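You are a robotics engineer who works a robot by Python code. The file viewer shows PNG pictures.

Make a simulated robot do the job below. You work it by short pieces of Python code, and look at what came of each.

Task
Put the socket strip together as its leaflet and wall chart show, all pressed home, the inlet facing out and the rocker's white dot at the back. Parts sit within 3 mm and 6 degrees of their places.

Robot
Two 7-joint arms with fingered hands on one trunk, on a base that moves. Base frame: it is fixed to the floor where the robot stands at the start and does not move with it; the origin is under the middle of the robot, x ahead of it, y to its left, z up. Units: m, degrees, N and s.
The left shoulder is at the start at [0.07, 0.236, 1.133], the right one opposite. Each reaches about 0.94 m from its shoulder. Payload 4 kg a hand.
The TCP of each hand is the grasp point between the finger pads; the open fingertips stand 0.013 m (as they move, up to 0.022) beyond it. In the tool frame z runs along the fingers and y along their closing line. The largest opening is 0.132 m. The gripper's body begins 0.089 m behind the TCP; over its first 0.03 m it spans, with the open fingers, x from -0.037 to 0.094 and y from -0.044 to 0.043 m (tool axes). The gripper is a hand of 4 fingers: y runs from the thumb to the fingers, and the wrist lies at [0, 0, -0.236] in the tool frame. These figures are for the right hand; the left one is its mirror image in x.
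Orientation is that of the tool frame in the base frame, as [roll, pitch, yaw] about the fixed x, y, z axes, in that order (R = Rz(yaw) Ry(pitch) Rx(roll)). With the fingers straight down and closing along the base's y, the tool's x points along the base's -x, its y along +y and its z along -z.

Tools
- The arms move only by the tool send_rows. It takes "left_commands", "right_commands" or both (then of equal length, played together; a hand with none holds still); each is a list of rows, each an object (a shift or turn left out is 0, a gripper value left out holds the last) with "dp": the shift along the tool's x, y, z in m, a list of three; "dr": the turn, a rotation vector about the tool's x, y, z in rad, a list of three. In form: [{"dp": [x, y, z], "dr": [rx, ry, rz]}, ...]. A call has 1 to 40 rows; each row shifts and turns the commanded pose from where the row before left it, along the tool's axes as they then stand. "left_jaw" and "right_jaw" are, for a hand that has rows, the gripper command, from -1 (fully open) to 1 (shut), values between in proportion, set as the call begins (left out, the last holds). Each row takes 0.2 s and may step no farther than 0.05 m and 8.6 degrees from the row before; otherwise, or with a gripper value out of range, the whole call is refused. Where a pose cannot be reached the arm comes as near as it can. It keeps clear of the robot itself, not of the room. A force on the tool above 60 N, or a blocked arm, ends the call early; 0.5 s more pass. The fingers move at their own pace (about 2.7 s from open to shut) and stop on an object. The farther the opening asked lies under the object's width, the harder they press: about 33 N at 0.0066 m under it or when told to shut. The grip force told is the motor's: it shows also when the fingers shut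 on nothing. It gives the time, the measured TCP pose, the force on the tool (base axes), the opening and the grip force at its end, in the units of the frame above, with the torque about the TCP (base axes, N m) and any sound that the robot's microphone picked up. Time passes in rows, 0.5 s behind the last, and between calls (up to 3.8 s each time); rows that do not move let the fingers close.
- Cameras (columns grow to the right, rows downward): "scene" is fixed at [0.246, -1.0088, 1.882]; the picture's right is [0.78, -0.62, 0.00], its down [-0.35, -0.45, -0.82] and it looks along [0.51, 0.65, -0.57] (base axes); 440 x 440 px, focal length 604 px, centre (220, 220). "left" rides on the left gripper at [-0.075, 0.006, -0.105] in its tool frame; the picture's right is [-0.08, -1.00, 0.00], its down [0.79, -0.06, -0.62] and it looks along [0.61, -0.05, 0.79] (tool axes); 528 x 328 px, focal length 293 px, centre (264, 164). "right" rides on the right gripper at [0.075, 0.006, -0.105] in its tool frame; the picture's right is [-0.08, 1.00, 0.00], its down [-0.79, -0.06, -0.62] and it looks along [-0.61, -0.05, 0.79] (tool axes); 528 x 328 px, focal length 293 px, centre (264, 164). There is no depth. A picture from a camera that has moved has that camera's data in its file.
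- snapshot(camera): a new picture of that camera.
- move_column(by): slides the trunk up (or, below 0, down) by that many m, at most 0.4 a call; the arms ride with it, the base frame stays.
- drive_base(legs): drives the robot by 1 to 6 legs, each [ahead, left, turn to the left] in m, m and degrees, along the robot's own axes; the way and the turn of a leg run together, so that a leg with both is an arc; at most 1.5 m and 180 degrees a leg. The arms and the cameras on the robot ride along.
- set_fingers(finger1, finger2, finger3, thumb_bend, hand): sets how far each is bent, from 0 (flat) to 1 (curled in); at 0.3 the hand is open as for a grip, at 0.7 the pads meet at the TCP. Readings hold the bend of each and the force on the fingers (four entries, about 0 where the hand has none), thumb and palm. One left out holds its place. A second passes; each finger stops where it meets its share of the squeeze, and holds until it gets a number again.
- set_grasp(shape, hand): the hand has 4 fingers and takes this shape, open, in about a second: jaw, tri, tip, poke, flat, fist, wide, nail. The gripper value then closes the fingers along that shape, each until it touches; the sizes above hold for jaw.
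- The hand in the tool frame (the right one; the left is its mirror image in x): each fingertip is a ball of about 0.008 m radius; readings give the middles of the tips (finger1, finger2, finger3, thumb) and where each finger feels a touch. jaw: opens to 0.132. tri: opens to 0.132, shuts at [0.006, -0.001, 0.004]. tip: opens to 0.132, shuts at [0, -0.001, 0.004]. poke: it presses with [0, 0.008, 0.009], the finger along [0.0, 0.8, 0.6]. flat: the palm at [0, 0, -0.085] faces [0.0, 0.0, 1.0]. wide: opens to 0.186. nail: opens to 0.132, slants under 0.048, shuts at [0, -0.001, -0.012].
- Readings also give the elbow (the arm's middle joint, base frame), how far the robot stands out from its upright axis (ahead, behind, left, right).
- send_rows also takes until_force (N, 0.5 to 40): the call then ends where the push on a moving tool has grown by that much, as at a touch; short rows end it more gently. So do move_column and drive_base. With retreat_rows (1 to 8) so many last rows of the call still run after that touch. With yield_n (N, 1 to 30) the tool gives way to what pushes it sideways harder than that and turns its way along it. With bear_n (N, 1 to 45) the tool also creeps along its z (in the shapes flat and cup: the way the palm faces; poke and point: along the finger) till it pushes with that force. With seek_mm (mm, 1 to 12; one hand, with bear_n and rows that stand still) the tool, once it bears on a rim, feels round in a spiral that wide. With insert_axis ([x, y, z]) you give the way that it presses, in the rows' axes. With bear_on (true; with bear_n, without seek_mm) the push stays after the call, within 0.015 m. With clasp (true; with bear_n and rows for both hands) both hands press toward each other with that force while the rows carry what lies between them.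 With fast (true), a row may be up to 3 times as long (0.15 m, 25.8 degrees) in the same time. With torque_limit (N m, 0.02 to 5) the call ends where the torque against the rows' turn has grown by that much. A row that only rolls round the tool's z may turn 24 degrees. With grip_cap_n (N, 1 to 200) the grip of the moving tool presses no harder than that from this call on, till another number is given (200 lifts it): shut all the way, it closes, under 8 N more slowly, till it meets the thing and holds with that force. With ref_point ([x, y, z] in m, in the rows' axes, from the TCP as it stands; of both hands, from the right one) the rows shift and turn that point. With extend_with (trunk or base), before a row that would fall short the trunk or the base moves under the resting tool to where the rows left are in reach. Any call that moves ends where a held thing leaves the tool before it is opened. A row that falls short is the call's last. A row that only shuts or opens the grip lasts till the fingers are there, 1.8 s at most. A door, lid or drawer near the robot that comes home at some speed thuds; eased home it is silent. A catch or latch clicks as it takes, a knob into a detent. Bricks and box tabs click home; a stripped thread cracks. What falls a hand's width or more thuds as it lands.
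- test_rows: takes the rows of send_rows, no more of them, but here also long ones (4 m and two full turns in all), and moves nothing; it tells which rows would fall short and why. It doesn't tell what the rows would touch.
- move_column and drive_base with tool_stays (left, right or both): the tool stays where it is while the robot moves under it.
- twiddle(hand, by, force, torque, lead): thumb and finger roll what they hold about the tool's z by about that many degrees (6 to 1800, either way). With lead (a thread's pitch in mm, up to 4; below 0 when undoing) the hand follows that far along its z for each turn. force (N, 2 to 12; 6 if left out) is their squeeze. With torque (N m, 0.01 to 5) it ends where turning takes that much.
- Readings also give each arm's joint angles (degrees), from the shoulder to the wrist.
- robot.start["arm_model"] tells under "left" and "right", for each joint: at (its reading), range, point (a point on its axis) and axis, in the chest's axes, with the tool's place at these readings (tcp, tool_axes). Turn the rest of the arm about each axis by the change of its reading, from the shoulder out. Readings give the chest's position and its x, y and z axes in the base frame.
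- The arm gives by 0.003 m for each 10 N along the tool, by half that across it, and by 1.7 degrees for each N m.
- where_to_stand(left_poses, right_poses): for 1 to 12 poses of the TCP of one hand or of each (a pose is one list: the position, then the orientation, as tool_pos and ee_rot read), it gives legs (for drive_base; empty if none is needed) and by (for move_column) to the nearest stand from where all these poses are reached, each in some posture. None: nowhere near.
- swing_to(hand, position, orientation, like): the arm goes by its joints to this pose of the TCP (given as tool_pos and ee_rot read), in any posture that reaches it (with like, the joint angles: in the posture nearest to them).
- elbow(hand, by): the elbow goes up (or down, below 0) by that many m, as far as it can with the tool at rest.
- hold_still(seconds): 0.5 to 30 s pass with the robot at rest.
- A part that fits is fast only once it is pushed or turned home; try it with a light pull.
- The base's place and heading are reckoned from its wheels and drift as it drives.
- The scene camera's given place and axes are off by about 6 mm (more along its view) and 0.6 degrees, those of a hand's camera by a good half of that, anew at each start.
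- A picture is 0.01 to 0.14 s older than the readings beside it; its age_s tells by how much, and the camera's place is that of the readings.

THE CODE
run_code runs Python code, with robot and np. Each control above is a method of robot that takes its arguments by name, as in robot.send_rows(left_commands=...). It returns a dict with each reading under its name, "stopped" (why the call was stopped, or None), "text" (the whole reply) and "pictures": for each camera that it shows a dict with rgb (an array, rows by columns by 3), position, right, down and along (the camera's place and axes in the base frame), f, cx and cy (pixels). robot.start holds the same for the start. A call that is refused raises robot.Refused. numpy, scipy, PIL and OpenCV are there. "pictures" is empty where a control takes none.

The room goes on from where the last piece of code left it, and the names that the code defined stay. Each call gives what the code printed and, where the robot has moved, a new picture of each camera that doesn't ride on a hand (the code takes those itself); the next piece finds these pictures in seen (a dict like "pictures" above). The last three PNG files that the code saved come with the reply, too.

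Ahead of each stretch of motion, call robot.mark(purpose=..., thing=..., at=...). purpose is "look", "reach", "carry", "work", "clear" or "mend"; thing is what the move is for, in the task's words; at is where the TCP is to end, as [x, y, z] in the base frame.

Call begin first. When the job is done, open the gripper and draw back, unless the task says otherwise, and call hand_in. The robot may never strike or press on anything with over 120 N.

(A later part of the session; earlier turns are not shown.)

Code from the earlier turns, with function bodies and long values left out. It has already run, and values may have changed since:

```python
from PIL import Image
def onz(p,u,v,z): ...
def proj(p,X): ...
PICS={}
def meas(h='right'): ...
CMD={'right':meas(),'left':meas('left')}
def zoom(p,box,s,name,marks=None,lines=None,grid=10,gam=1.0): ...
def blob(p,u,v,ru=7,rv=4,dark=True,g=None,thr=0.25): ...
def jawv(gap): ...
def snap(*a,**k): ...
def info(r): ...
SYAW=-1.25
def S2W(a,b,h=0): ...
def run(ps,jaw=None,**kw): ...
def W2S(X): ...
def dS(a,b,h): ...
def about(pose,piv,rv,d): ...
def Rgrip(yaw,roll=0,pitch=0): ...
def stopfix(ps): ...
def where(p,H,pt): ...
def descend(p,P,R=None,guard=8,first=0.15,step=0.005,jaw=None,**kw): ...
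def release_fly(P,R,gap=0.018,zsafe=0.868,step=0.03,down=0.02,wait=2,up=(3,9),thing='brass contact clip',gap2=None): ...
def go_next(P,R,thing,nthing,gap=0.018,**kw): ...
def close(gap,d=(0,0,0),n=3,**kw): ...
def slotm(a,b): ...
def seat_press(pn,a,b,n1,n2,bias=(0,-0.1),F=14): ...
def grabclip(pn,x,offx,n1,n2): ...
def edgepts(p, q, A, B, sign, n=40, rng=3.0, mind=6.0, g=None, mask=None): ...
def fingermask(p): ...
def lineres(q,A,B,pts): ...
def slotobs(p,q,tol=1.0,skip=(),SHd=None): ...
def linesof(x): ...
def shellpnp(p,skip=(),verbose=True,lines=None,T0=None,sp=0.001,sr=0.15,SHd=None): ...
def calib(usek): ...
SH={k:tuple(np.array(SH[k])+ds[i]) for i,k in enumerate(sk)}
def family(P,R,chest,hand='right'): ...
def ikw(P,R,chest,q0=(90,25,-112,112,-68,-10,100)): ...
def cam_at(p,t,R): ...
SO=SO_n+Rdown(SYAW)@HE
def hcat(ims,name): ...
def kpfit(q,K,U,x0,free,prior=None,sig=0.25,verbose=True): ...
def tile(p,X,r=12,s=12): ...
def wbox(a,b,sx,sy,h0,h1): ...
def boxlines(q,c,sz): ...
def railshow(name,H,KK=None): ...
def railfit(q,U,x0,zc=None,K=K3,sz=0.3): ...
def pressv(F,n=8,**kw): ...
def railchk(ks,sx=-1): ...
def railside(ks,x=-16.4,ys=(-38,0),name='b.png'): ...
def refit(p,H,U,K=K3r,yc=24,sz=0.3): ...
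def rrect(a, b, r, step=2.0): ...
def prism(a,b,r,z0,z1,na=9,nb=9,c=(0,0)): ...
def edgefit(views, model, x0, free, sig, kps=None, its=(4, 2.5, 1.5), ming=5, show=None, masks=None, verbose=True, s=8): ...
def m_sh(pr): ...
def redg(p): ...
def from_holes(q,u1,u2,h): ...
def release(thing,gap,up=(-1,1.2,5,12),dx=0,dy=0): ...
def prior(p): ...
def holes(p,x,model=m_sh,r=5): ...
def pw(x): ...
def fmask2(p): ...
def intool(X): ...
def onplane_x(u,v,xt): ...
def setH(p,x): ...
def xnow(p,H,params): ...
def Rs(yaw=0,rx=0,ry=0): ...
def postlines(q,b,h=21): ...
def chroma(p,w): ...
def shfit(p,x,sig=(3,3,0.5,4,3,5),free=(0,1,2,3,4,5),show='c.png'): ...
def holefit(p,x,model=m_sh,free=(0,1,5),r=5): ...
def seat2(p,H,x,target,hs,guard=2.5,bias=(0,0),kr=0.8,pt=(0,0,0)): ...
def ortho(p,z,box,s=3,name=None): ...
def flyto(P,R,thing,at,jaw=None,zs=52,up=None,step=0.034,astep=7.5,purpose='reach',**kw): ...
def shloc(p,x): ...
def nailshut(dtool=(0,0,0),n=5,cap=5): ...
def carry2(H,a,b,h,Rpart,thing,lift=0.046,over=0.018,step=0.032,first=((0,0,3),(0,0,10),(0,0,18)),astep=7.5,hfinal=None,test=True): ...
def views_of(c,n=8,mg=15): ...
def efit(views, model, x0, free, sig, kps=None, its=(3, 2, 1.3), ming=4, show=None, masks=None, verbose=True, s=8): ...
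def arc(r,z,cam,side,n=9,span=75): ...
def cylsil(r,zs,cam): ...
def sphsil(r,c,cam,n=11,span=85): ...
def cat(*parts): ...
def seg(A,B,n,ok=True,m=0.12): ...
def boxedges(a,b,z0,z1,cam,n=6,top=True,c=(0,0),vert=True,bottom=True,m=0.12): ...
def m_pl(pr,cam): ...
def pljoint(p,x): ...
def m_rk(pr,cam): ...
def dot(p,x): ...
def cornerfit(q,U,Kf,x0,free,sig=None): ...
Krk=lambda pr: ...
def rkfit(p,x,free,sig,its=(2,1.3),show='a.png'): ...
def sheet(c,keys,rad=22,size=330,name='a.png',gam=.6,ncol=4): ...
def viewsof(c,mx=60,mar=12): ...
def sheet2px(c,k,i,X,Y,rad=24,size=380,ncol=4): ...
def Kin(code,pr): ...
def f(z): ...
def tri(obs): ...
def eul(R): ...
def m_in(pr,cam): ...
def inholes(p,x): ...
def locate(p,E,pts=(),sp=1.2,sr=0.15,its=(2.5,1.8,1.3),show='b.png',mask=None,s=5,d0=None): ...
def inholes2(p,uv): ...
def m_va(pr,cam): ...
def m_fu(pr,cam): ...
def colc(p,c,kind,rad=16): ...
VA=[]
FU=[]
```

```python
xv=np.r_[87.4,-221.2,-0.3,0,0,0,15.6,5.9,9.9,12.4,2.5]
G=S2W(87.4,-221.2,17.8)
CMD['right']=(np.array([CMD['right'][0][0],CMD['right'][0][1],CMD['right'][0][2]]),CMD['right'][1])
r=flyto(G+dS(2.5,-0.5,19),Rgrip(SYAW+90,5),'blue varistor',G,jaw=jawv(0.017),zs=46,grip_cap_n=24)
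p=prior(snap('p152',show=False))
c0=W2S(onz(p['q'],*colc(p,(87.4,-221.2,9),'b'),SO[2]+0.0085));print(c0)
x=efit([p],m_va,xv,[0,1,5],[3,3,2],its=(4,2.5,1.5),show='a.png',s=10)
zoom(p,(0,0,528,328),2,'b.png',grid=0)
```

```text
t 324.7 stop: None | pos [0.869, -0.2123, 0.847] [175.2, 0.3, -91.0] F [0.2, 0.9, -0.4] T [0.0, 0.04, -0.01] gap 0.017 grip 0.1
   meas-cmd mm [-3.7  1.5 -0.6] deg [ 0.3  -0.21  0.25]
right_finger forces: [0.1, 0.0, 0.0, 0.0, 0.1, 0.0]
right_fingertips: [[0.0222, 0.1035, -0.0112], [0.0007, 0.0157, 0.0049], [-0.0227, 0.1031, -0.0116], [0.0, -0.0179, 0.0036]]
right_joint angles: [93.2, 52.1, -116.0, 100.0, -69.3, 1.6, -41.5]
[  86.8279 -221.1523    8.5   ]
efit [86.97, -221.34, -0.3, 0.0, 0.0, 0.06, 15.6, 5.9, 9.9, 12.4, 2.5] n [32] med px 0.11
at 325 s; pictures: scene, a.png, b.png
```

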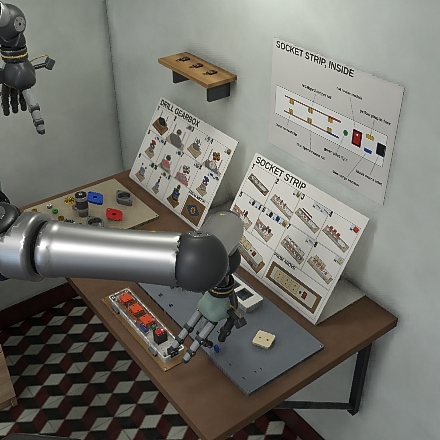

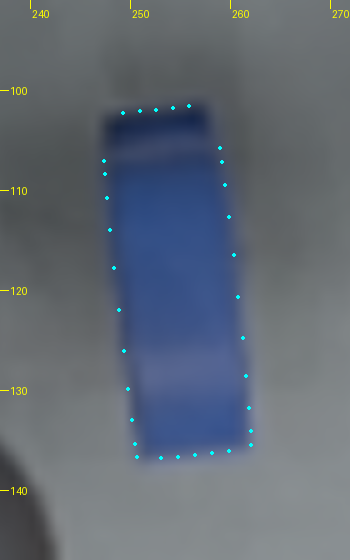

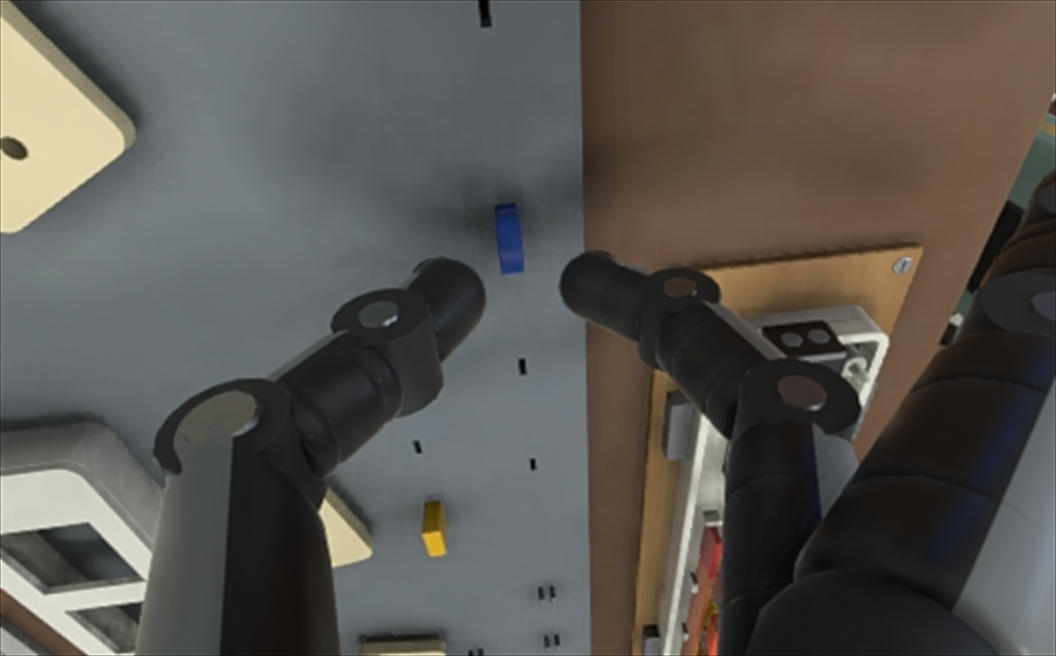

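```python
xvh=x.copy();ph=p
G=S2W(x[0]-0.35,x[1],17.9)
r=descend(p,G,Rgrip(SYAW+90,5),guard=5)
p=prior(snap('p153',show=False))
x2=efit([p],m_va,x,[0,1,5],[3,3,2],its=(4,2.5,1.5),show=None,s=10)
x2=efit([p],m_va,x2,[0,1,2,5],[3,3,1,2],its=(1.5,1.3),show='a.png',s=10)
print('TCP',W2S(p['T'][0]).round(1));Hh=setH(p,x2);print('part in tool',(Hh[0]*1000).round(1),eul(Hh[1]))
```

```text
t 326.3 stop: None | pos [0.8694, -0.2143, 0.83] [174.9, -0.1, -91.7] F [-0.1, 0.4, -1.1] T [0.01, 0.01, -0.02] gap 0.017 grip 0.0
   meas-cmd mm [-3.7  0.5  0.8] deg [ 0.28 -0.11 -0.21]
right_finger forces: [0.0, 0.0, 0.1, 0.0, 0.0, 0.0]
right_fingertips: [[0.0222, 0.1035, -0.0112], [0.0007, 0.0157, 0.0049], [-0.0227, 0.1031, -0.0116], [0.0, -0.0179, 0.0036]]
right_joint angles: [92.3, 50.6, -118.3, 98.0, -66.9, 1.5, -41.4]
efit [87.18, -222.21, -0.3, 0.0, 0.0, -0.83, 15.6, 5.9, 9.9, 12.4, 2.5] n [32] med px 0.17
efit [87.21, -222.33, -0.12, 0.0, 0.0, -0.89, 15.6, 5.9, 9.9, 12.4, 2.5] n [32] med px 0.15
TCP [  87.4 -222.6   18.4]
part in tool [-0.3 -1.5 18.4] [-179.9    5.1  -89.5]
at 326 s; pictures: scene, a.png
```

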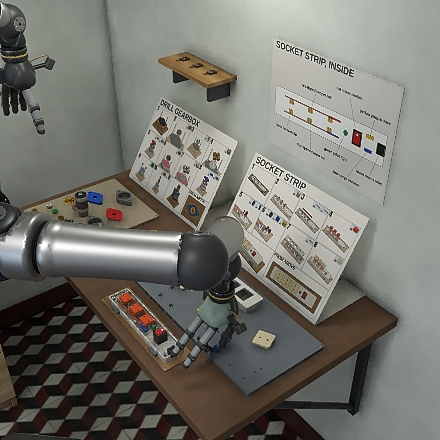

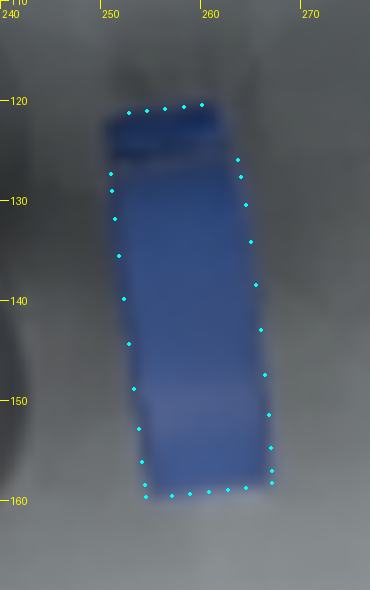

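```python
x=x2.copy();x[2]=-0.3;x[5]=-0.4
r=close(0.0,d=(-0.2,0.1,-0.6),n=4,grip_cap_n=22)
p=prior(snap('p154',show=False))
x2=efit([p],m_va,x,[0,1,5],[3,3,2],its=(3,2),show=None,s=10)
x2=efit([p],m_va,x2,[0,1,2,3,4,5],[3,3,.5,2,2,2],its=(1.5,1.3),show='a.png',s=10)
H=setH(p,x2);print('part in tool',(H[0]*1000).round(1),eul(H[1]))
```

```text
t 328.4 stop: None | pos [0.8697, -0.2133, 0.8286] [175.0, -0.1, -91.5] F [0.1, -0.7, -0.8] T [-0.02, 0.01, 0.02] gap 0.0025 grip 22.3
   meas-cmd mm [-3.2  1.4 -0. ] deg [ 0.28 -0.21 -0.01]
right_mean force: [0.1, 0.39, 0.1]
right_finger forces: [0.1, 20.0, 0.1, 0.1, 20.0, 0.1]
right_fingertips: [[0.0229, 0.081, 0.0029], [0.0006, 0.0079, 0.0045], [-0.0231, 0.0875, -0.0004], [0.0006, -0.009, 0.0027]]
right_touch: [-, [0.0, 0.003, 0.0034], -, [-0.0006, -0.0038, 0.0042]]
right_joint angles: [92.2, 50.6, -118.3, 98.0, -66.8, 1.5, -41.4]
[0.24, 0.7, 0.17, 0.69]
efit [86.01, -220.14, -0.3, 0.0, 0.0, -0.89, 15.6, 5.9, 9.9, 12.4, 2.5] n [27] med px 0.57
efit [85.91, -220.65, -0.09, -2.83, 0.98, -1.38, 15.6, 5.9, 9.9, 12.4, 2.5] n [29] med px 0.43
part in tool [-1.1 -0.7 17.9] [177.3   4.1 -88.9]
at 328 s; pictures: scene, a.png
```

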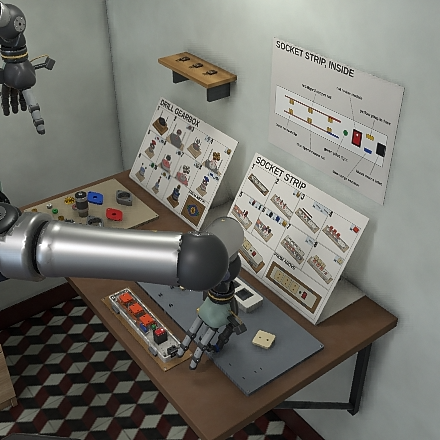

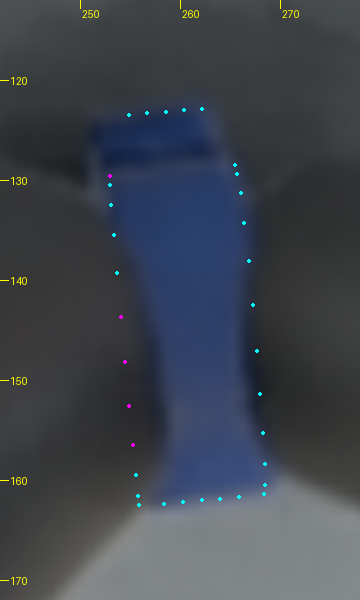

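```python
def m_vh(pr,cam):
    D,t,zc,bl,bh=pr[:5];r=D/2;E=[]
    d=np.array([cam[1],cam[2]-zc]);a0=np.arctan2(d[1],d[0]);da=np.arccos(r/np.linalg.norm(d));a=a0-da
    E.append(seg((-t/2,r*np.cos(a),zc+r*np.sin(a)),(t/2,r*np.cos(a),zc+r*np.sin(a)),6,True,0.28))
    E.append(seg((-t/2,-bl/2,0),(t/2,-bl/2,0),6,True,0.22))
    for s in(-1,1): E.append(seg((s*t/2,-bl/2,0),(s*t/2,-bl/2,6.5),5,True,0.12))
    return cat(*E)
def blueimg(p):
    a=p['f32'];b=np.clip((a[...,2]-a[...,0])/(a.sum(2)+30)*900,0,255);q=dict(p);q['f32']=np.dstack([b]*3).astype(np.float32);return q
for k in ['p152','p153','p154']:
    pp=PICS[k];x0=(xvh if k=='p152' else x).copy()
    if k=='p154': x0[:2]=[86.3,-220.6]
    for img in (pp,blueimg(pp)):
        y=efit([img],m_vh,x0,[0,1,3,6,7],[3,3,2,.2,.5],its=(2,1.5),show='v_%s.png'%k,s=10)
    print(k,'part in tool',(setH(pp,y)[0]*1000).round(1),W2S(pp['T'][0]).round(1))
hcat([Image.open('v_%s.png'%k) for k in ['p152','p153','p154']],'a.png')
```

```text
efit [87.07, -221.36, -0.3, -0.24, 0.0, 0.06, 15.61, 5.79, 9.9, 12.4, 2.5] n [22] med px 0.1
efit [86.94, -221.17, -0.3, 1.05, 0.0, 0.06, 15.56, 5.58, 9.9, 12.4, 2.5] n [22] med px 0.09
p152 part in tool [ 1.1 -3.8 36.4] [  86.2 -220.4   36.3]
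efit [87.34, -222.26, -0.3, -0.28, 0.0, -0.4, 15.62, 5.73, 9.9, 12.4, 2.5] n [22] med px 0.08
efit [87.21, -222.29, -0.3, -0.17, 0.0, -0.4, 15.61, 5.73, 9.9, 12.4, 2.5] n [22] med px 0.09
p153 part in tool [-0.3 -1.5 18.6] [  87.4 -222.6   18.4]
efit [86.42, -220.52, -0.3, -2.66, 0.0, -0.4, 15.72, 6.56, 9.9, 12.4, 2.5] n [22] med px 0.27
efit [86.48, -220.64, -0.3, -2.41, 0.0, -0.4, 15.71, 5.81, 9.9, 12.4, 2.5] n [22] med px 0.2
p154 part in tool [-1.1 -1.2 18. ] [  86.8 -221.7   17.8]
at 328 s; pictures: v_p153.png, v_p154.png, a.png
```

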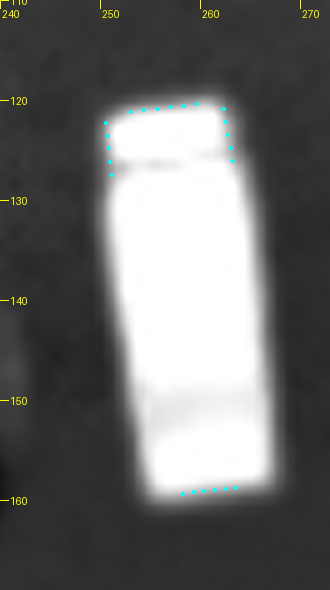

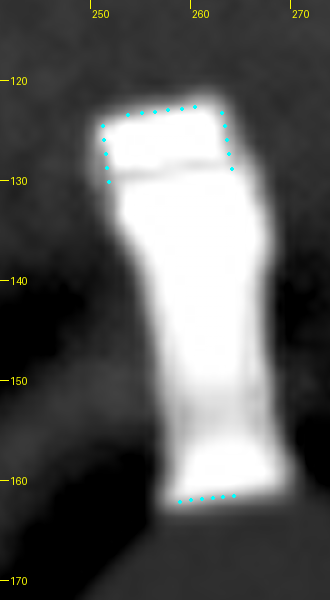

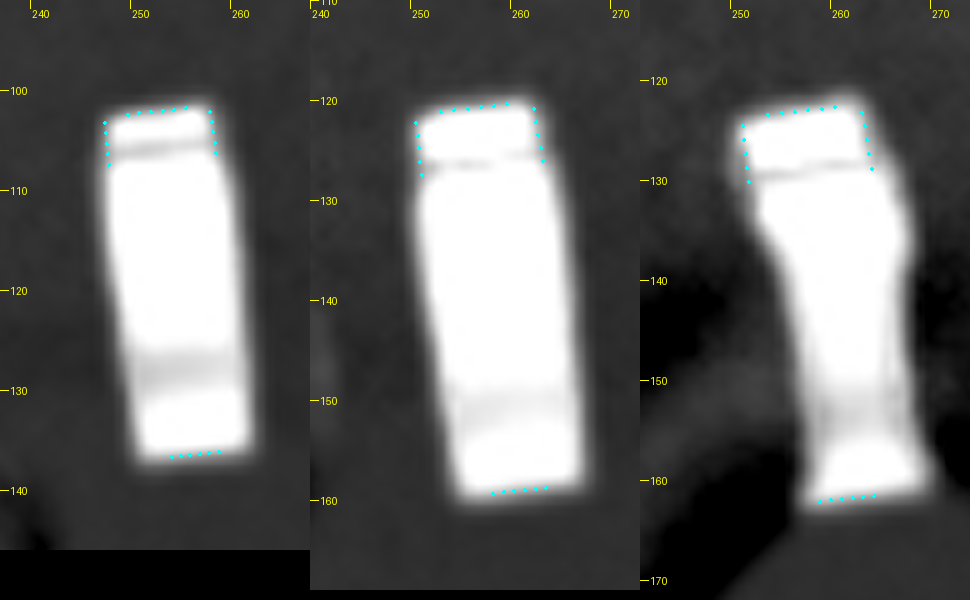

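```python
def m_vh(pr,cam):
    D,t,zc,bl,bh=pr[:5];r=D/2;E=[]
    d=np.array([cam[1],cam[2]-zc]);a0=np.arctan2(d[1],d[0]);da=np.arccos(r/np.linalg.norm(d));a=a0-da
    E.append(seg((-t/2,r*np.cos(a),zc+r*np.sin(a)),(t/2,r*np.cos(a),zc+r*np.sin(a)),8,True,0.22))
    E.append(seg((-t/2,-bl/2,0),(t/2,-bl/2,0),8,True,0.2))
    for s in(-1,1):
        E.append(seg((s*t/2,-bl/2,0),(s*t/2,-bl/2,5.5),4,True,0.2))
        an=a+np.radians([24,30]);E.append((np.c_[[s*t/2]*2,r*np.cos(an),zc+r*np.sin(an)],np.tile([0,1.,0],(2,1)),np.ones(2,bool)))
    return cat(*E)
x0=np.r_[86.4,-220.6,-0.3,-1,-2,0,15.62,5.75,9.9,12.4,2.5]
y=efit([blueimg(p)],m_vh,x0,[0,1,2,3,4,5],[3,3,.3,2,4,3],its=(2,1.5,1.3),show='a.png',s=10)
x=y.copy();H=setH(p,x);print('part in tool',(H[0]*1000).round(1),eul(H[1]))
r=carry2(H,-11.6,-141.3,13.0,Rs(0),'blue varistor',lift=0.033,over=0.018,hfinal=0)
p=snap('p155',show=False);prior(p)
zoom(p,(180,70,340,260),5,'b.png',gam=.8)
```

```text
efit [86.66, -220.67, -0.27, -2.69, -3.72, 0.09, 15.62, 5.75, 9.9, 12.4, 2.5] n [28] med px 0.11
part in tool [-1.1 -1.4 18. ] [177.4   8.8 -90.4]
t 331.2 stop: None | pos [0.7699, -0.1315, 0.8431] [171.2, 2.6, -91.7] F [0.6, -0.4, -0.7] T [0.02, -0.01, 0.0] gap 0.0025 grip 21.8
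   meas-cmd mm [-4.4  1.6  1.4] deg [ 0.01  0.   -0.07]
right_finger forces: [0.0, 19.9, 0.0, 0.0, 20.0, 0.0]
right_fingertips: [[0.023, 0.0786, 0.0039], [0.0006, 0.0079, 0.0045], [-0.0231, 0.0875, -0.0004], [0.0006, -0.009, 0.0027]]
right_touch: [-, [0.0, 0.0028, 0.0043], -, [-0.0001, -0.0032, 0.0043]]
right_joint angles: [91.3, 51.2, -115.9, 118.6, -68.4, -2.0, -22.9]
at 331 s; pictures: scene, a.png, b.png
```

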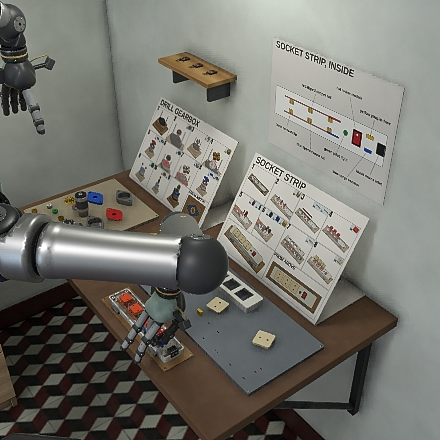

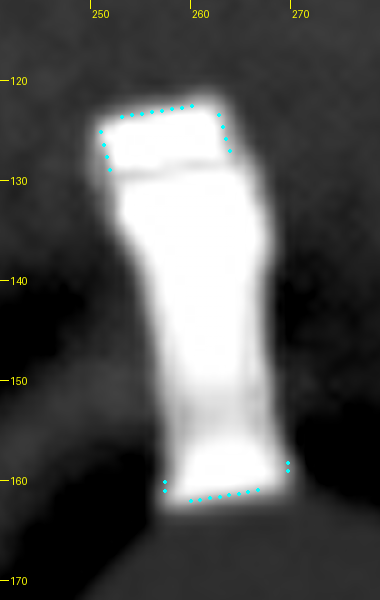

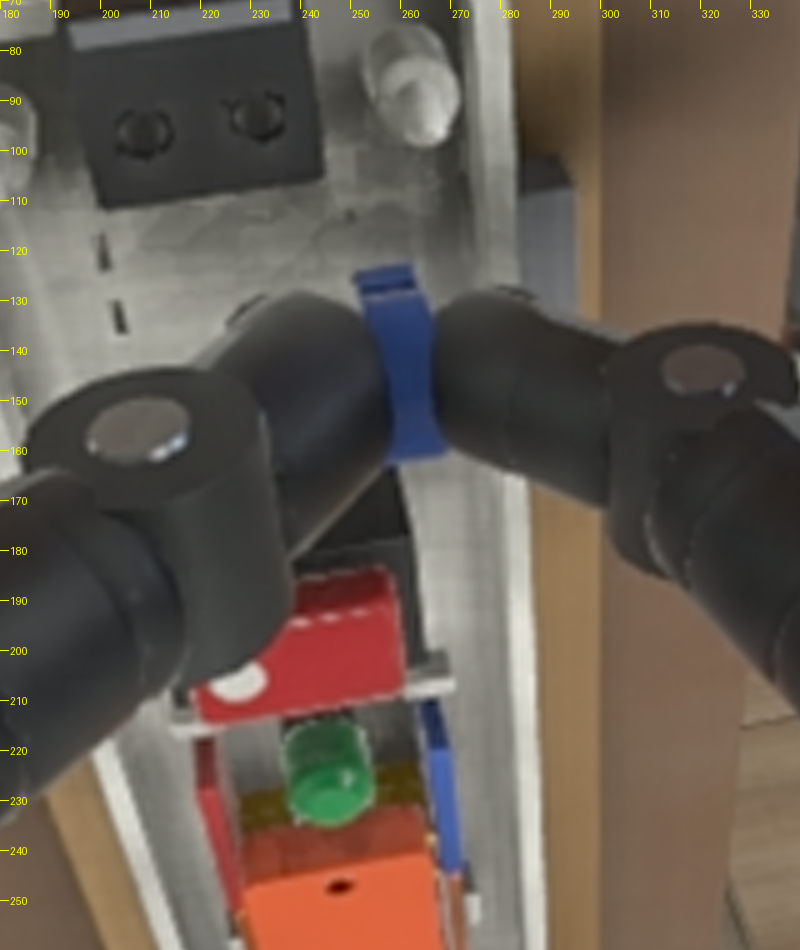

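```python
def locv(p,skip=('varB',),show='b.png'):
    E=[seg((29,-100,8.2),(29,20,8.2),10,m=0),seg((26,-95,7.85),(26,20,7.85),10,m=0),seg((-25.95,-110,7.65),(-25.95,20,7.65),12,m=0),seg((-29,-110,7.9),(-29,20,7.9),12,m=0),seg((-29,-168,7.9),(-29,-146,7.9),5,m=0),seg((-25.95,-170,7.65),(-25.95,-146,7.65),5,m=0)]
    pts=[((*SH[k],0),lambda u,v:blob(p,u,v,5,6)) for k in ('fuA','fuB','varA') if k not in skip]
    return locate(p,E,pts,show=show)
locv(p)
print([proj(p['q'],S2W(*SH[k],0)).round(1) for k in ('fuA','fuB','varA','varB')],proj(p['q'],S2W(6,-114.25,32.3)))
x1=xnow(p,H,x[6:]);print(x1.round(2))
x1=efit([blueimg(p)],m_vh,x1,[0,1,2,3,4,5],[2,2,.4,3,3,2],its=(2,1.5,1.3),show=None,s=10)
def legs(x,L=6.3): P_,R_=pw(x);return np.array([W2S(P_+R_@np.array([0,s*4,-L])/1000) for s in(-1,1)])
print(legs(x1).round(2))
zoom(p,(240,105,275,170),14,'a.png',gam=.8,marks=[proj(p['q'],S2W(*legs(x1)[0]))])
```

```text
efit [-13.89, -137.41, 26.53, 0.05, -0.01, -0.09] n [40] med px 0.24
TCP [ -15.22 -146.94   38.08] corr [-0.76 -4.75  5.77]
[array([198.8, 121. ]), array([202. , 133.2]), array([246.4, 113.9]), array([248.1, 126.3])] [224.4067 200.8398]
[ -16.56 -145.03   20.16   -0.02    0.03    0.02   15.62    5.75    9.9
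   12.4     2.5 ]
efit [-16.41, -144.33, 19.95, 3.3, 0.01, -0.76, 15.62, 5.75, 9.9, 12.4, 2.5] n [28] med px 0.11
[[ -16.46 -147.96   13.43]
 [ -16.35 -139.97   13.89]]
at 331 s; pictures: b.png, a.png
```

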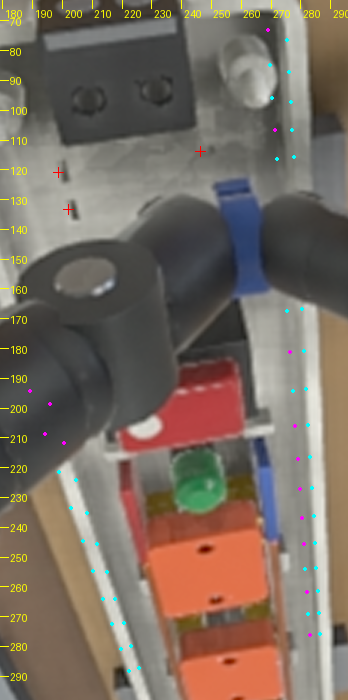

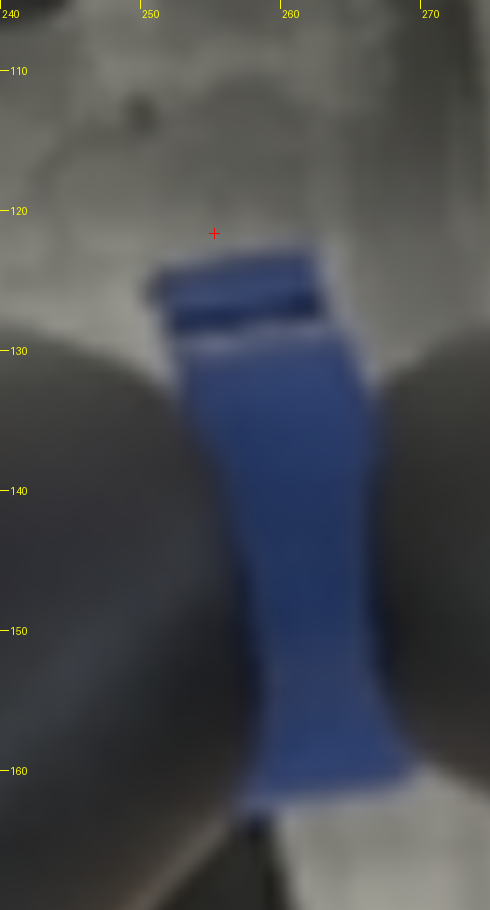

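```python
ERIM=[seg((29,-70,8.2),(29,20,8.2),10,m=0),seg((26,-70,7.85),(26,20,7.85),10,m=0),seg((-25.95,-110,7.65),(-25.95,20,7.65),12,m=0),seg((-29,-110,7.9),(-29,20,7.9),12,m=0),seg((-29,-168,7.9),(-29,-146,7.9),5,m=0),seg((-25.95,-170,7.65),(-25.95,-150,7.65),5,m=0)]
def fixed(u,v,ru=3,rv=3,**k): return lambda a,b:blob(p,u,v,ru,rv,**k)
pts=[((*SH['fuA'],0),fixed(200.7,120.7,4,6)),((*SH['fuB'],0),fixed(204,133.3,4,6)),((*SH['varA'],0),fixed(249.9,113.1)),((6,-114.25,32.3),fixed(227.5,205.7,9,7,dark=False,g=p['f32'][...,2],thr=0.45))]
print([f(0,0).round(1) for a,f in pts])
locate(p,ERIM,pts,show='b.png')
print([proj(p['q'],S2W(*a)).round(1) for a,f in pts])
x1=xnow(p,H,x[6:]);print(x1.round(2))
x1=efit([blueimg(p)],m_vh,x1,[0,1,2,3,4,5],[2,2,.4,3,3,2],its=(2,1.5,1.3),show='a.png',s=10)
print(legs(x1).round(2))
x1b=efit([p],m_vh,x1,[0,1,2,3,4,5],[2,2,.4,3,3,2],its=(1.5,1.3),show='c.png',s=10)
print(legs(x1b).round(2))
```

```text
[array([200.8, 120.9]), array([203.9, 133.8]), array([250.1, 113.7]), array([228.2, 206.8])]
efit [-15.81, -141.32, 33.46, 0.11, -0.05, -0.12] n [54] med px 0.11
TCP [ -13.3  -143.03   31.14] corr [ 1.23 -0.88 -1.16]
[array([200.6, 121. ]), array([203.9, 133.8]), array([250.6, 113.6]), array([227.6, 205. ])]
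[ -14.66 -141.14   13.22   -0.07    0.06    0.04   15.62    5.75    9.9
   12.4     2.5 ]
efit [-14.51, -140.43, 13.01, 3.25, 0.05, -0.73, 15.62, 5.75, 9.9, 12.4, 2.5] n [28] med px 0.11
[[ -14.56 -144.07    6.49]
 [ -14.46 -136.08    6.95]]
efit [-14.28, -140.9, 13.06, -0.18, -0.9, -1.02, 15.62, 5.75, 9.9, 12.4, 2.5] n [28] med px 0.11
[[ -14.25 -144.92    6.77]
 [ -14.11 -136.92    6.74]]
at 331 s; pictures: b.png, a.png, c.png
```

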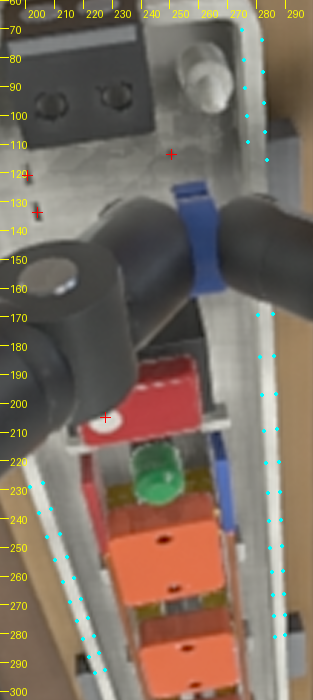

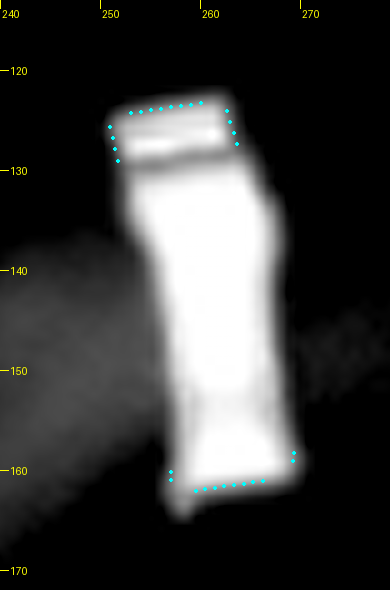

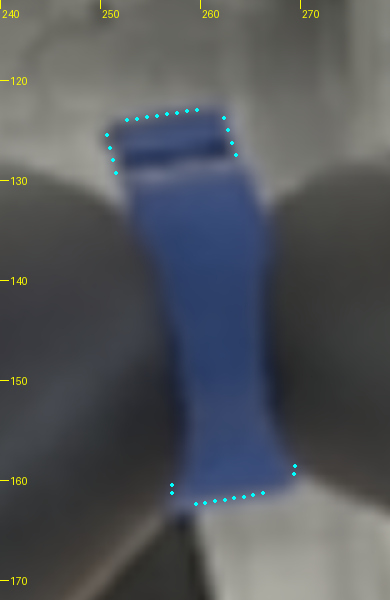

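```python
x=x1b.copy();H=setH(p,x)
P0,R0_=CMD['right'];piv=P0+R0_@(H[0]+H[1]@np.array([0,0,-0.0063]))
ps=[about((P0,R0_),piv,np.array([0.2,0.5,0.7]),dS(0.8,-0.4,-h)) for h in (0.8,2.5,4.2,5,5)]
r=run(ps);info(r)
def vmeas(name,seeds=None):
    global p
    p=snap(name,show=False);prior(p)
    return p
p=vmeas('p156')
zoom(p,(180,90,300,230),7,'b.png',gam=.8,marks=[proj(p['q'],S2W(*a)+[-0.0012,0.0009,0.0012]) for a,f in pts])
```

```text
t 332.4 stop: None | pos [0.7706, -0.1334, 0.8368] [170.8, 3.1, -91.2] F [-0.4, 0.2, -0.1] T [0.02, -0.01, -0.02] gap 0.0025 grip 21.7
   meas-cmd mm [-4.7  0.2  0.1] deg [ 0.31 -0.1  -0.25]
right_finger forces: [0.0, 19.9, 0.1, 0.1, 19.9, 0.0]
right_fingertips: [[0.023, 0.0786, 0.0039], [0.0006, 0.0079, 0.0045], [-0.0231, 0.0875, -0.0004], [0.0006, -0.009, 0.0027]]
right_touch: [-, [-0.0003, 0.0028, 0.0047], -, [0.0003, -0.0027, 0.0035]]
right_joint angles: [90.6, 50.8, -116.1, 117.3, -67.8, -1.6, -24.5]
at 332 s; pictures: scene, b.png
```

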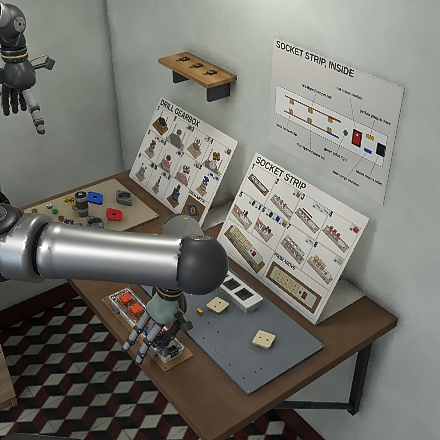

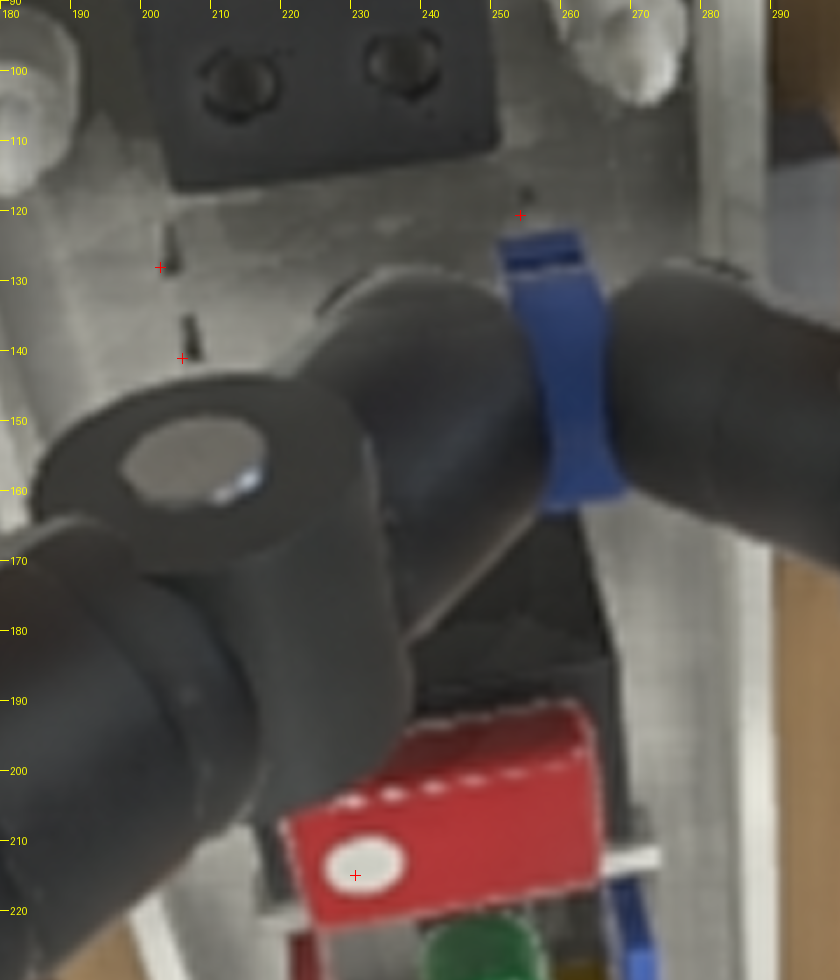

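```python
pts=[((*SH['fuA'],0),fixed(204.3,125.5,4,6)),((*SH['fuB'],0),fixed(207.3,138.2,4,6)),((*SH['varA'],0),fixed(255.2,117.8)),((6,-114.25,32.3),fixed(231.8,213.5,9,7,dark=False,g=p['f32'][...,2],thr=0.45))]
print([f(0,0).round(1) for a,f in pts])
locate(p,ERIM,pts,show=None)
print([proj(p['q'],S2W(*a)).round(1) for a,f in pts])
x1=xnow(p,H,x[6:]);print(x1.round(2))
x1b=efit([p],m_vh,x1,[0,1,2,3,4,5],[2,2,.4,2,2,2],its=(1.5,1.3),show=None,s=10)
print(legs(x1b).round(2))
zoom(p,(240,105,275,140),20,'a.png',gam=.8,marks=[proj(p['q'],S2W(*legs(x1b)[0]))])
```

```text
[array([205.2, 125.5]), array([208. , 143.3]), array([255., 118.]), array([232.2, 213.7])]
efit [-15.37, -141.85, 26.04, 0.32, 0.1, -0.09] n [54] med px 0.12
TCP [ -11.25 -144.4    26.01] corr [ 2.03 -1.32 -0.01]
[array([204.8, 127.5]), array([207.9, 140.4]), array([255.9, 120.2]), array([232.2, 213.6])]
[ -12.32 -142.2     7.93    0.06   -0.68   -0.5    15.62    5.75    9.9
   12.4     2.5 ]
efit [-12.49, -142.23, 7.95, -0.89, -0.67, -0.55, 15.62, 5.75, 9.9, 12.4, 2.5] n [28] med px 0.18
[[ -12.45 -146.33    1.71]
 [ -12.38 -138.33    1.59]]
at 332 s; pictures: a.png
```

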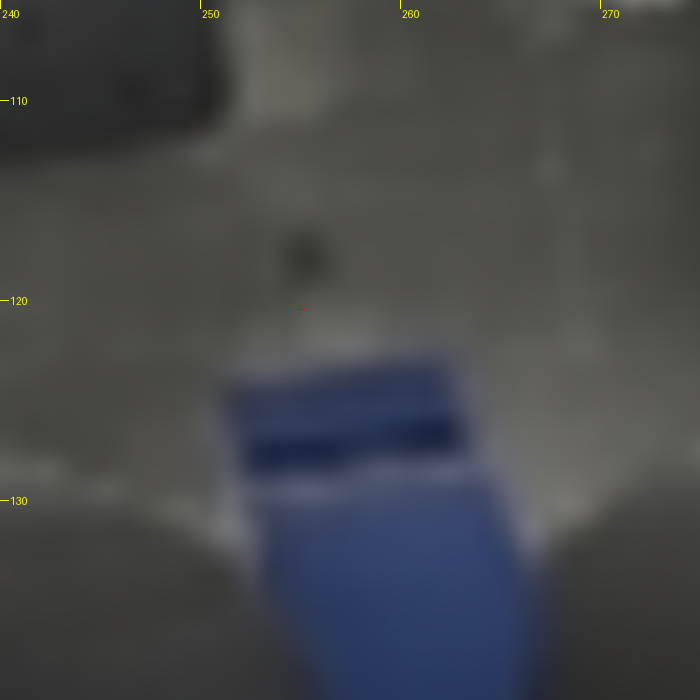

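```python
pts=[((*SH['fuA'],0),fixed(204.3,125.5,3,6)),((*SH['fuB'],0),lambda a,b:np.array([207.3,138.3])),((*SH['varA'],0),fixed(255.2,117.8))]
print([f(0,0).round(1) for a,f in pts])
locate(p,ERIM,pts,show='b.png')
print([proj(p['q'],S2W(*a)).round(1) for a,f in pts],proj(p['q'],S2W(6,-114.25,32.3)))
x1=xnow(p,H,x[6:]);print(x1.round(2))
x1b=efit([p],m_vh,x1,[0,1,2,3,4,5],[2,2,.4,2,2,2],its=(1.5,1.3),show=None,s=10)
print(legs(x1b).round(2))
```

```text
[array([205.1, 125.6]), array([207.3, 138.3]), array([255., 118.])]
efit [-15.35, -143.18, 26.15, 0.24, -0.02, -0.05] n [54] med px 0.11
TCP [ -11.28 -143.07   25.88] corr [ 2.03  0.01 -0.14]
[array([204.2, 125.5]), array([207.3, 138.5]), array([255.5, 118.1])] [231.9022 212.0933]
[ -12.38 -140.84    7.81    0.14   -0.57   -0.53   15.62    5.75    9.9
   12.4     2.5 ]
efit [-12.55, -140.87, 7.83, -0.81, -0.55, -0.59, 15.62, 5.75, 9.9, 12.4, 2.5] n [28] med px 0.18
[[ -12.53 -144.96    1.59]
 [ -12.45 -136.96    1.47]]
at 332 s; pictures: b.png
```

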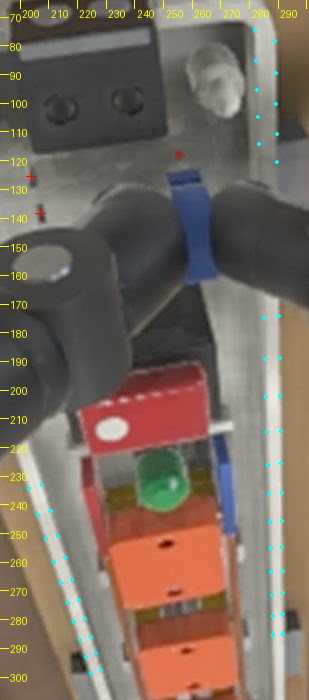

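```python
x=x1b.copy();H=setH(p,x)
P0,R0_=CMD['right'];piv=P0+R0_@(H[0]+H[1]@np.array([0,0,-0.0063]))
ps=[about((P0,R0_),piv,np.array([0.0,0.2,0.2]),dS(-0.15,-0.3,-h)) for h in (0.5,1.5,2.5,3.5,4.5)]
r=run(ps,until_force=3);info(r)
if r['stopped']: stopfix(ps)
p=vmeas('p157')
zoom(p,(190,100,290,180),9,'b.png',gam=.8)
```

```text
t 334.3 stop: stopped in row 5 (right hand): the force on the tool changed by as much as was asked; the commanded pose now lies on the row's line, as far along as the tool got | pos [0.7713, -0.1315, 0.8328] [170.7, 2.9, -90.8] F [-0.9, -0.7, 0.2] T [-0.01, -0.01, 0.02] gap 0.0025 grip 22.0
   meas-cmd mm [-3.9  2.4  0.6] deg [ 0.11 -0.2  -0.04]
right_finger forces: [0.0, 20.3, 0.0, 0.1, 20.1, 0.1]
right_fingertips: [[0.023, 0.0786, 0.0039], [0.0006, 0.0079, 0.0045], [-0.0231, 0.0875, -0.0004], [0.0006, -0.009, 0.0027]]
right_touch: [-, [-0.0001, 0.0024, 0.0037], -, [-0.0002, -0.0027, 0.0042]]
right_joint angles: [90.2, 50.5, -116.1, 116.8, -67.6, -1.8, -25.0]
stopped in row 5 (right hand): the force on the tool changed by as much as was asked; the commanded pose now lies on the row's line, as far along as the tool got
at 334 s; pictures: scene, b.png
```

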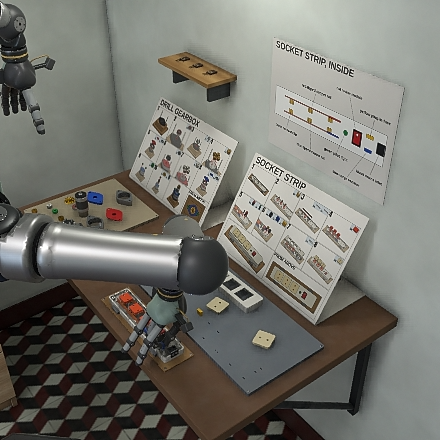

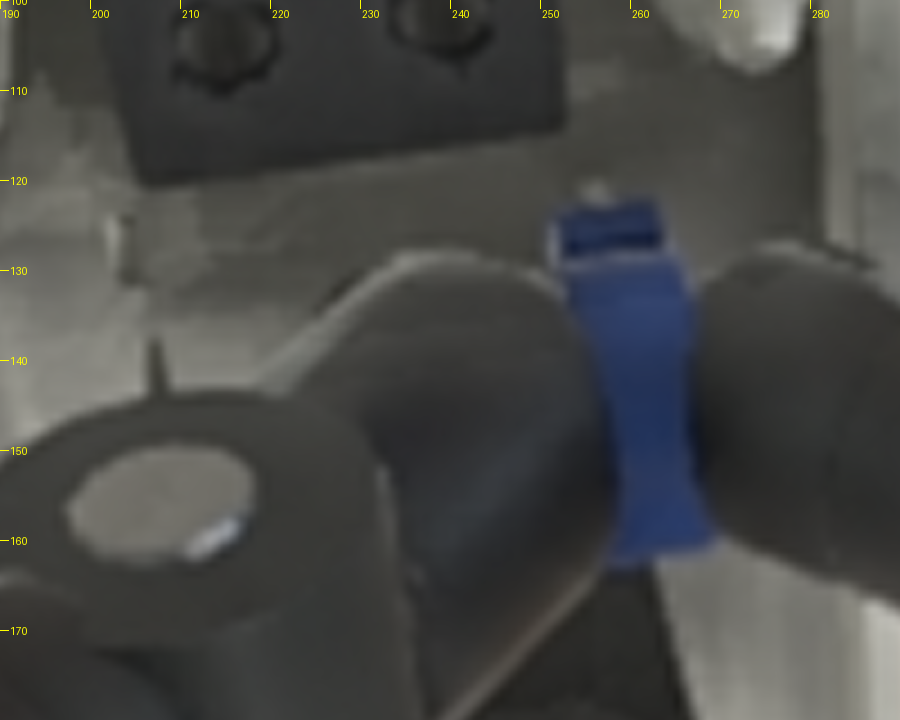

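```python
robot.mark(purpose='work',thing='blue varistor',at=[float(v) for v in meas()[0]-[0,0,0.004]])
r=pressv(13,7)
p=vmeas('p158')
zoom(p,(180,90,300,230),7,'b.png',gam=.8)
```

```text
t 335.8 stop: None | pos [0.7721, -0.1334, 0.829] [170.7, 2.9, -90.7] F [-0.4, -1.0, 13.2] T [-0.08, 0.07, -0.02] gap 0.0022 grip 21.9
   meas-cmd mm [-3.1  0.5 -3.8] deg [ 0.11 -0.2   0.06]
right_mean force: [-0.28, -0.66, 7.98]
right_finger forces: [0.0, 29.1, 0.1, 0.1, 21.8, 0.0]
right_fingertips: [[0.023, 0.0786, 0.0039], [0.0006, 0.0079, 0.0045], [-0.0231, 0.0875, -0.0004], [0.0006, -0.009, 0.0027]]
right_touch: [-, [0.0002, 0.0048, 0.0053], -, [-0.0011, -0.0031, 0.0024]]
right_joint angles: [89.4, 50.2, -116.2, 115.8, -67.1, -2.1, -25.8]
heard: snap
at 336 s; pictures: scene, b.png
```

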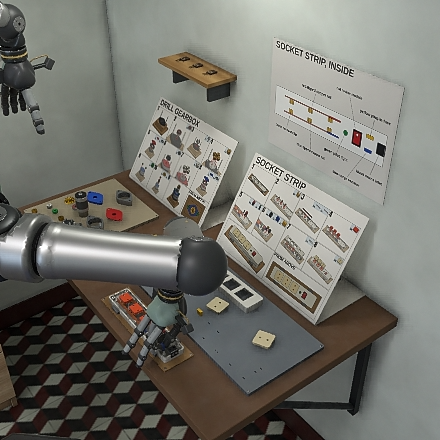

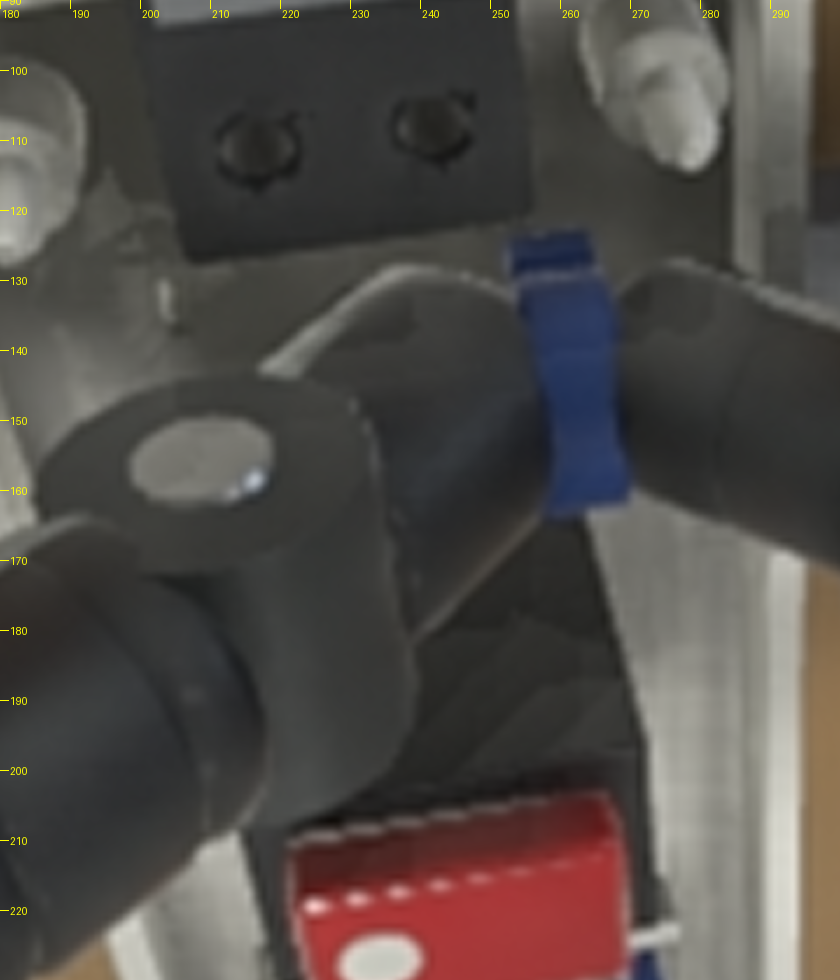

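```python
r=release('blue varistor',0.011,up=(-0.5,2,8,16),dx=0.5)
xf=np.r_[128.1,-96.7,-0.3,0,0,0,6.2,15.2,14.6]
G=S2W(128.1,-96.7,16.7)
assert not r['stopped']
r=flyto(G+dS(2.5,-0.8,19),Rgrip(SYAW+90,8),'yellow fuse',G,jaw=jawv(0.016),zs=50)
p=prior(snap('p159',show=False))
x=efit([p],m_fu,xf,[0,1,5],[3,3,2],its=(4,2.5,1.5),show='a.png',s=10)
zoom(p,(0,0,528,328),2,'b.png',grid=0)
```

```text
t 337.1 stop: None | pos [0.7712, -0.1337, 0.8428] [170.8, 3.0, -90.7] F [0.0, 0.1, -0.8] T [0.01, -0.01, 0.0] gap 0.0113 grip 0.1
   meas-cmd mm [-4.5  0.2 -2.2] deg [ 0.21 -0.3   0.05]
right_finger forces: [0.0, 0.0, 0.0, 0.0, 0.0, 0.1]
right_fingertips: [[0.0234, 0.0843, -0.0003], [0.0007, 0.0128, 0.0052], [-0.0239, 0.0906, -0.0036], [-0.0001, -0.0126, 0.0031]]
right_joint angles: [91.0, 51.1, -115.3, 117.7, -68.9, -1.0, -24.6]
t 338.9 stop: None | pos [0.9133, -0.089, 0.8457] [171.9, 0.3, -91.2] F [-1.2, -0.5, 0.0] T [-0.01, 0.02, 0.0] gap 0.0159 grip 0.1
   meas-cmd mm [-2.8  1.5 -0.8] deg [0.3  0.09 0.05]
right_finger forces: [0.1, 0.0, 0.0, 0.0, 0.0, 0.0]
right_fingertips: [[0.0238, 0.102, -0.012], [0.0003, 0.0166, 0.0051], [-0.0233, 0.1022, -0.0116], [-0.0005, -0.0186, 0.0041]]
right_joint angles: [91.9, 30.7, -114.7, 87.1, -70.4, 9.7, -32.3]
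efit [127.79, -96.38, -0.3, 0.0, 0.0, -1.81, 6.2, 15.2, 14.6] n [40] med px 0.26
at 339 s; pictures: scene, a.png, b.png
```

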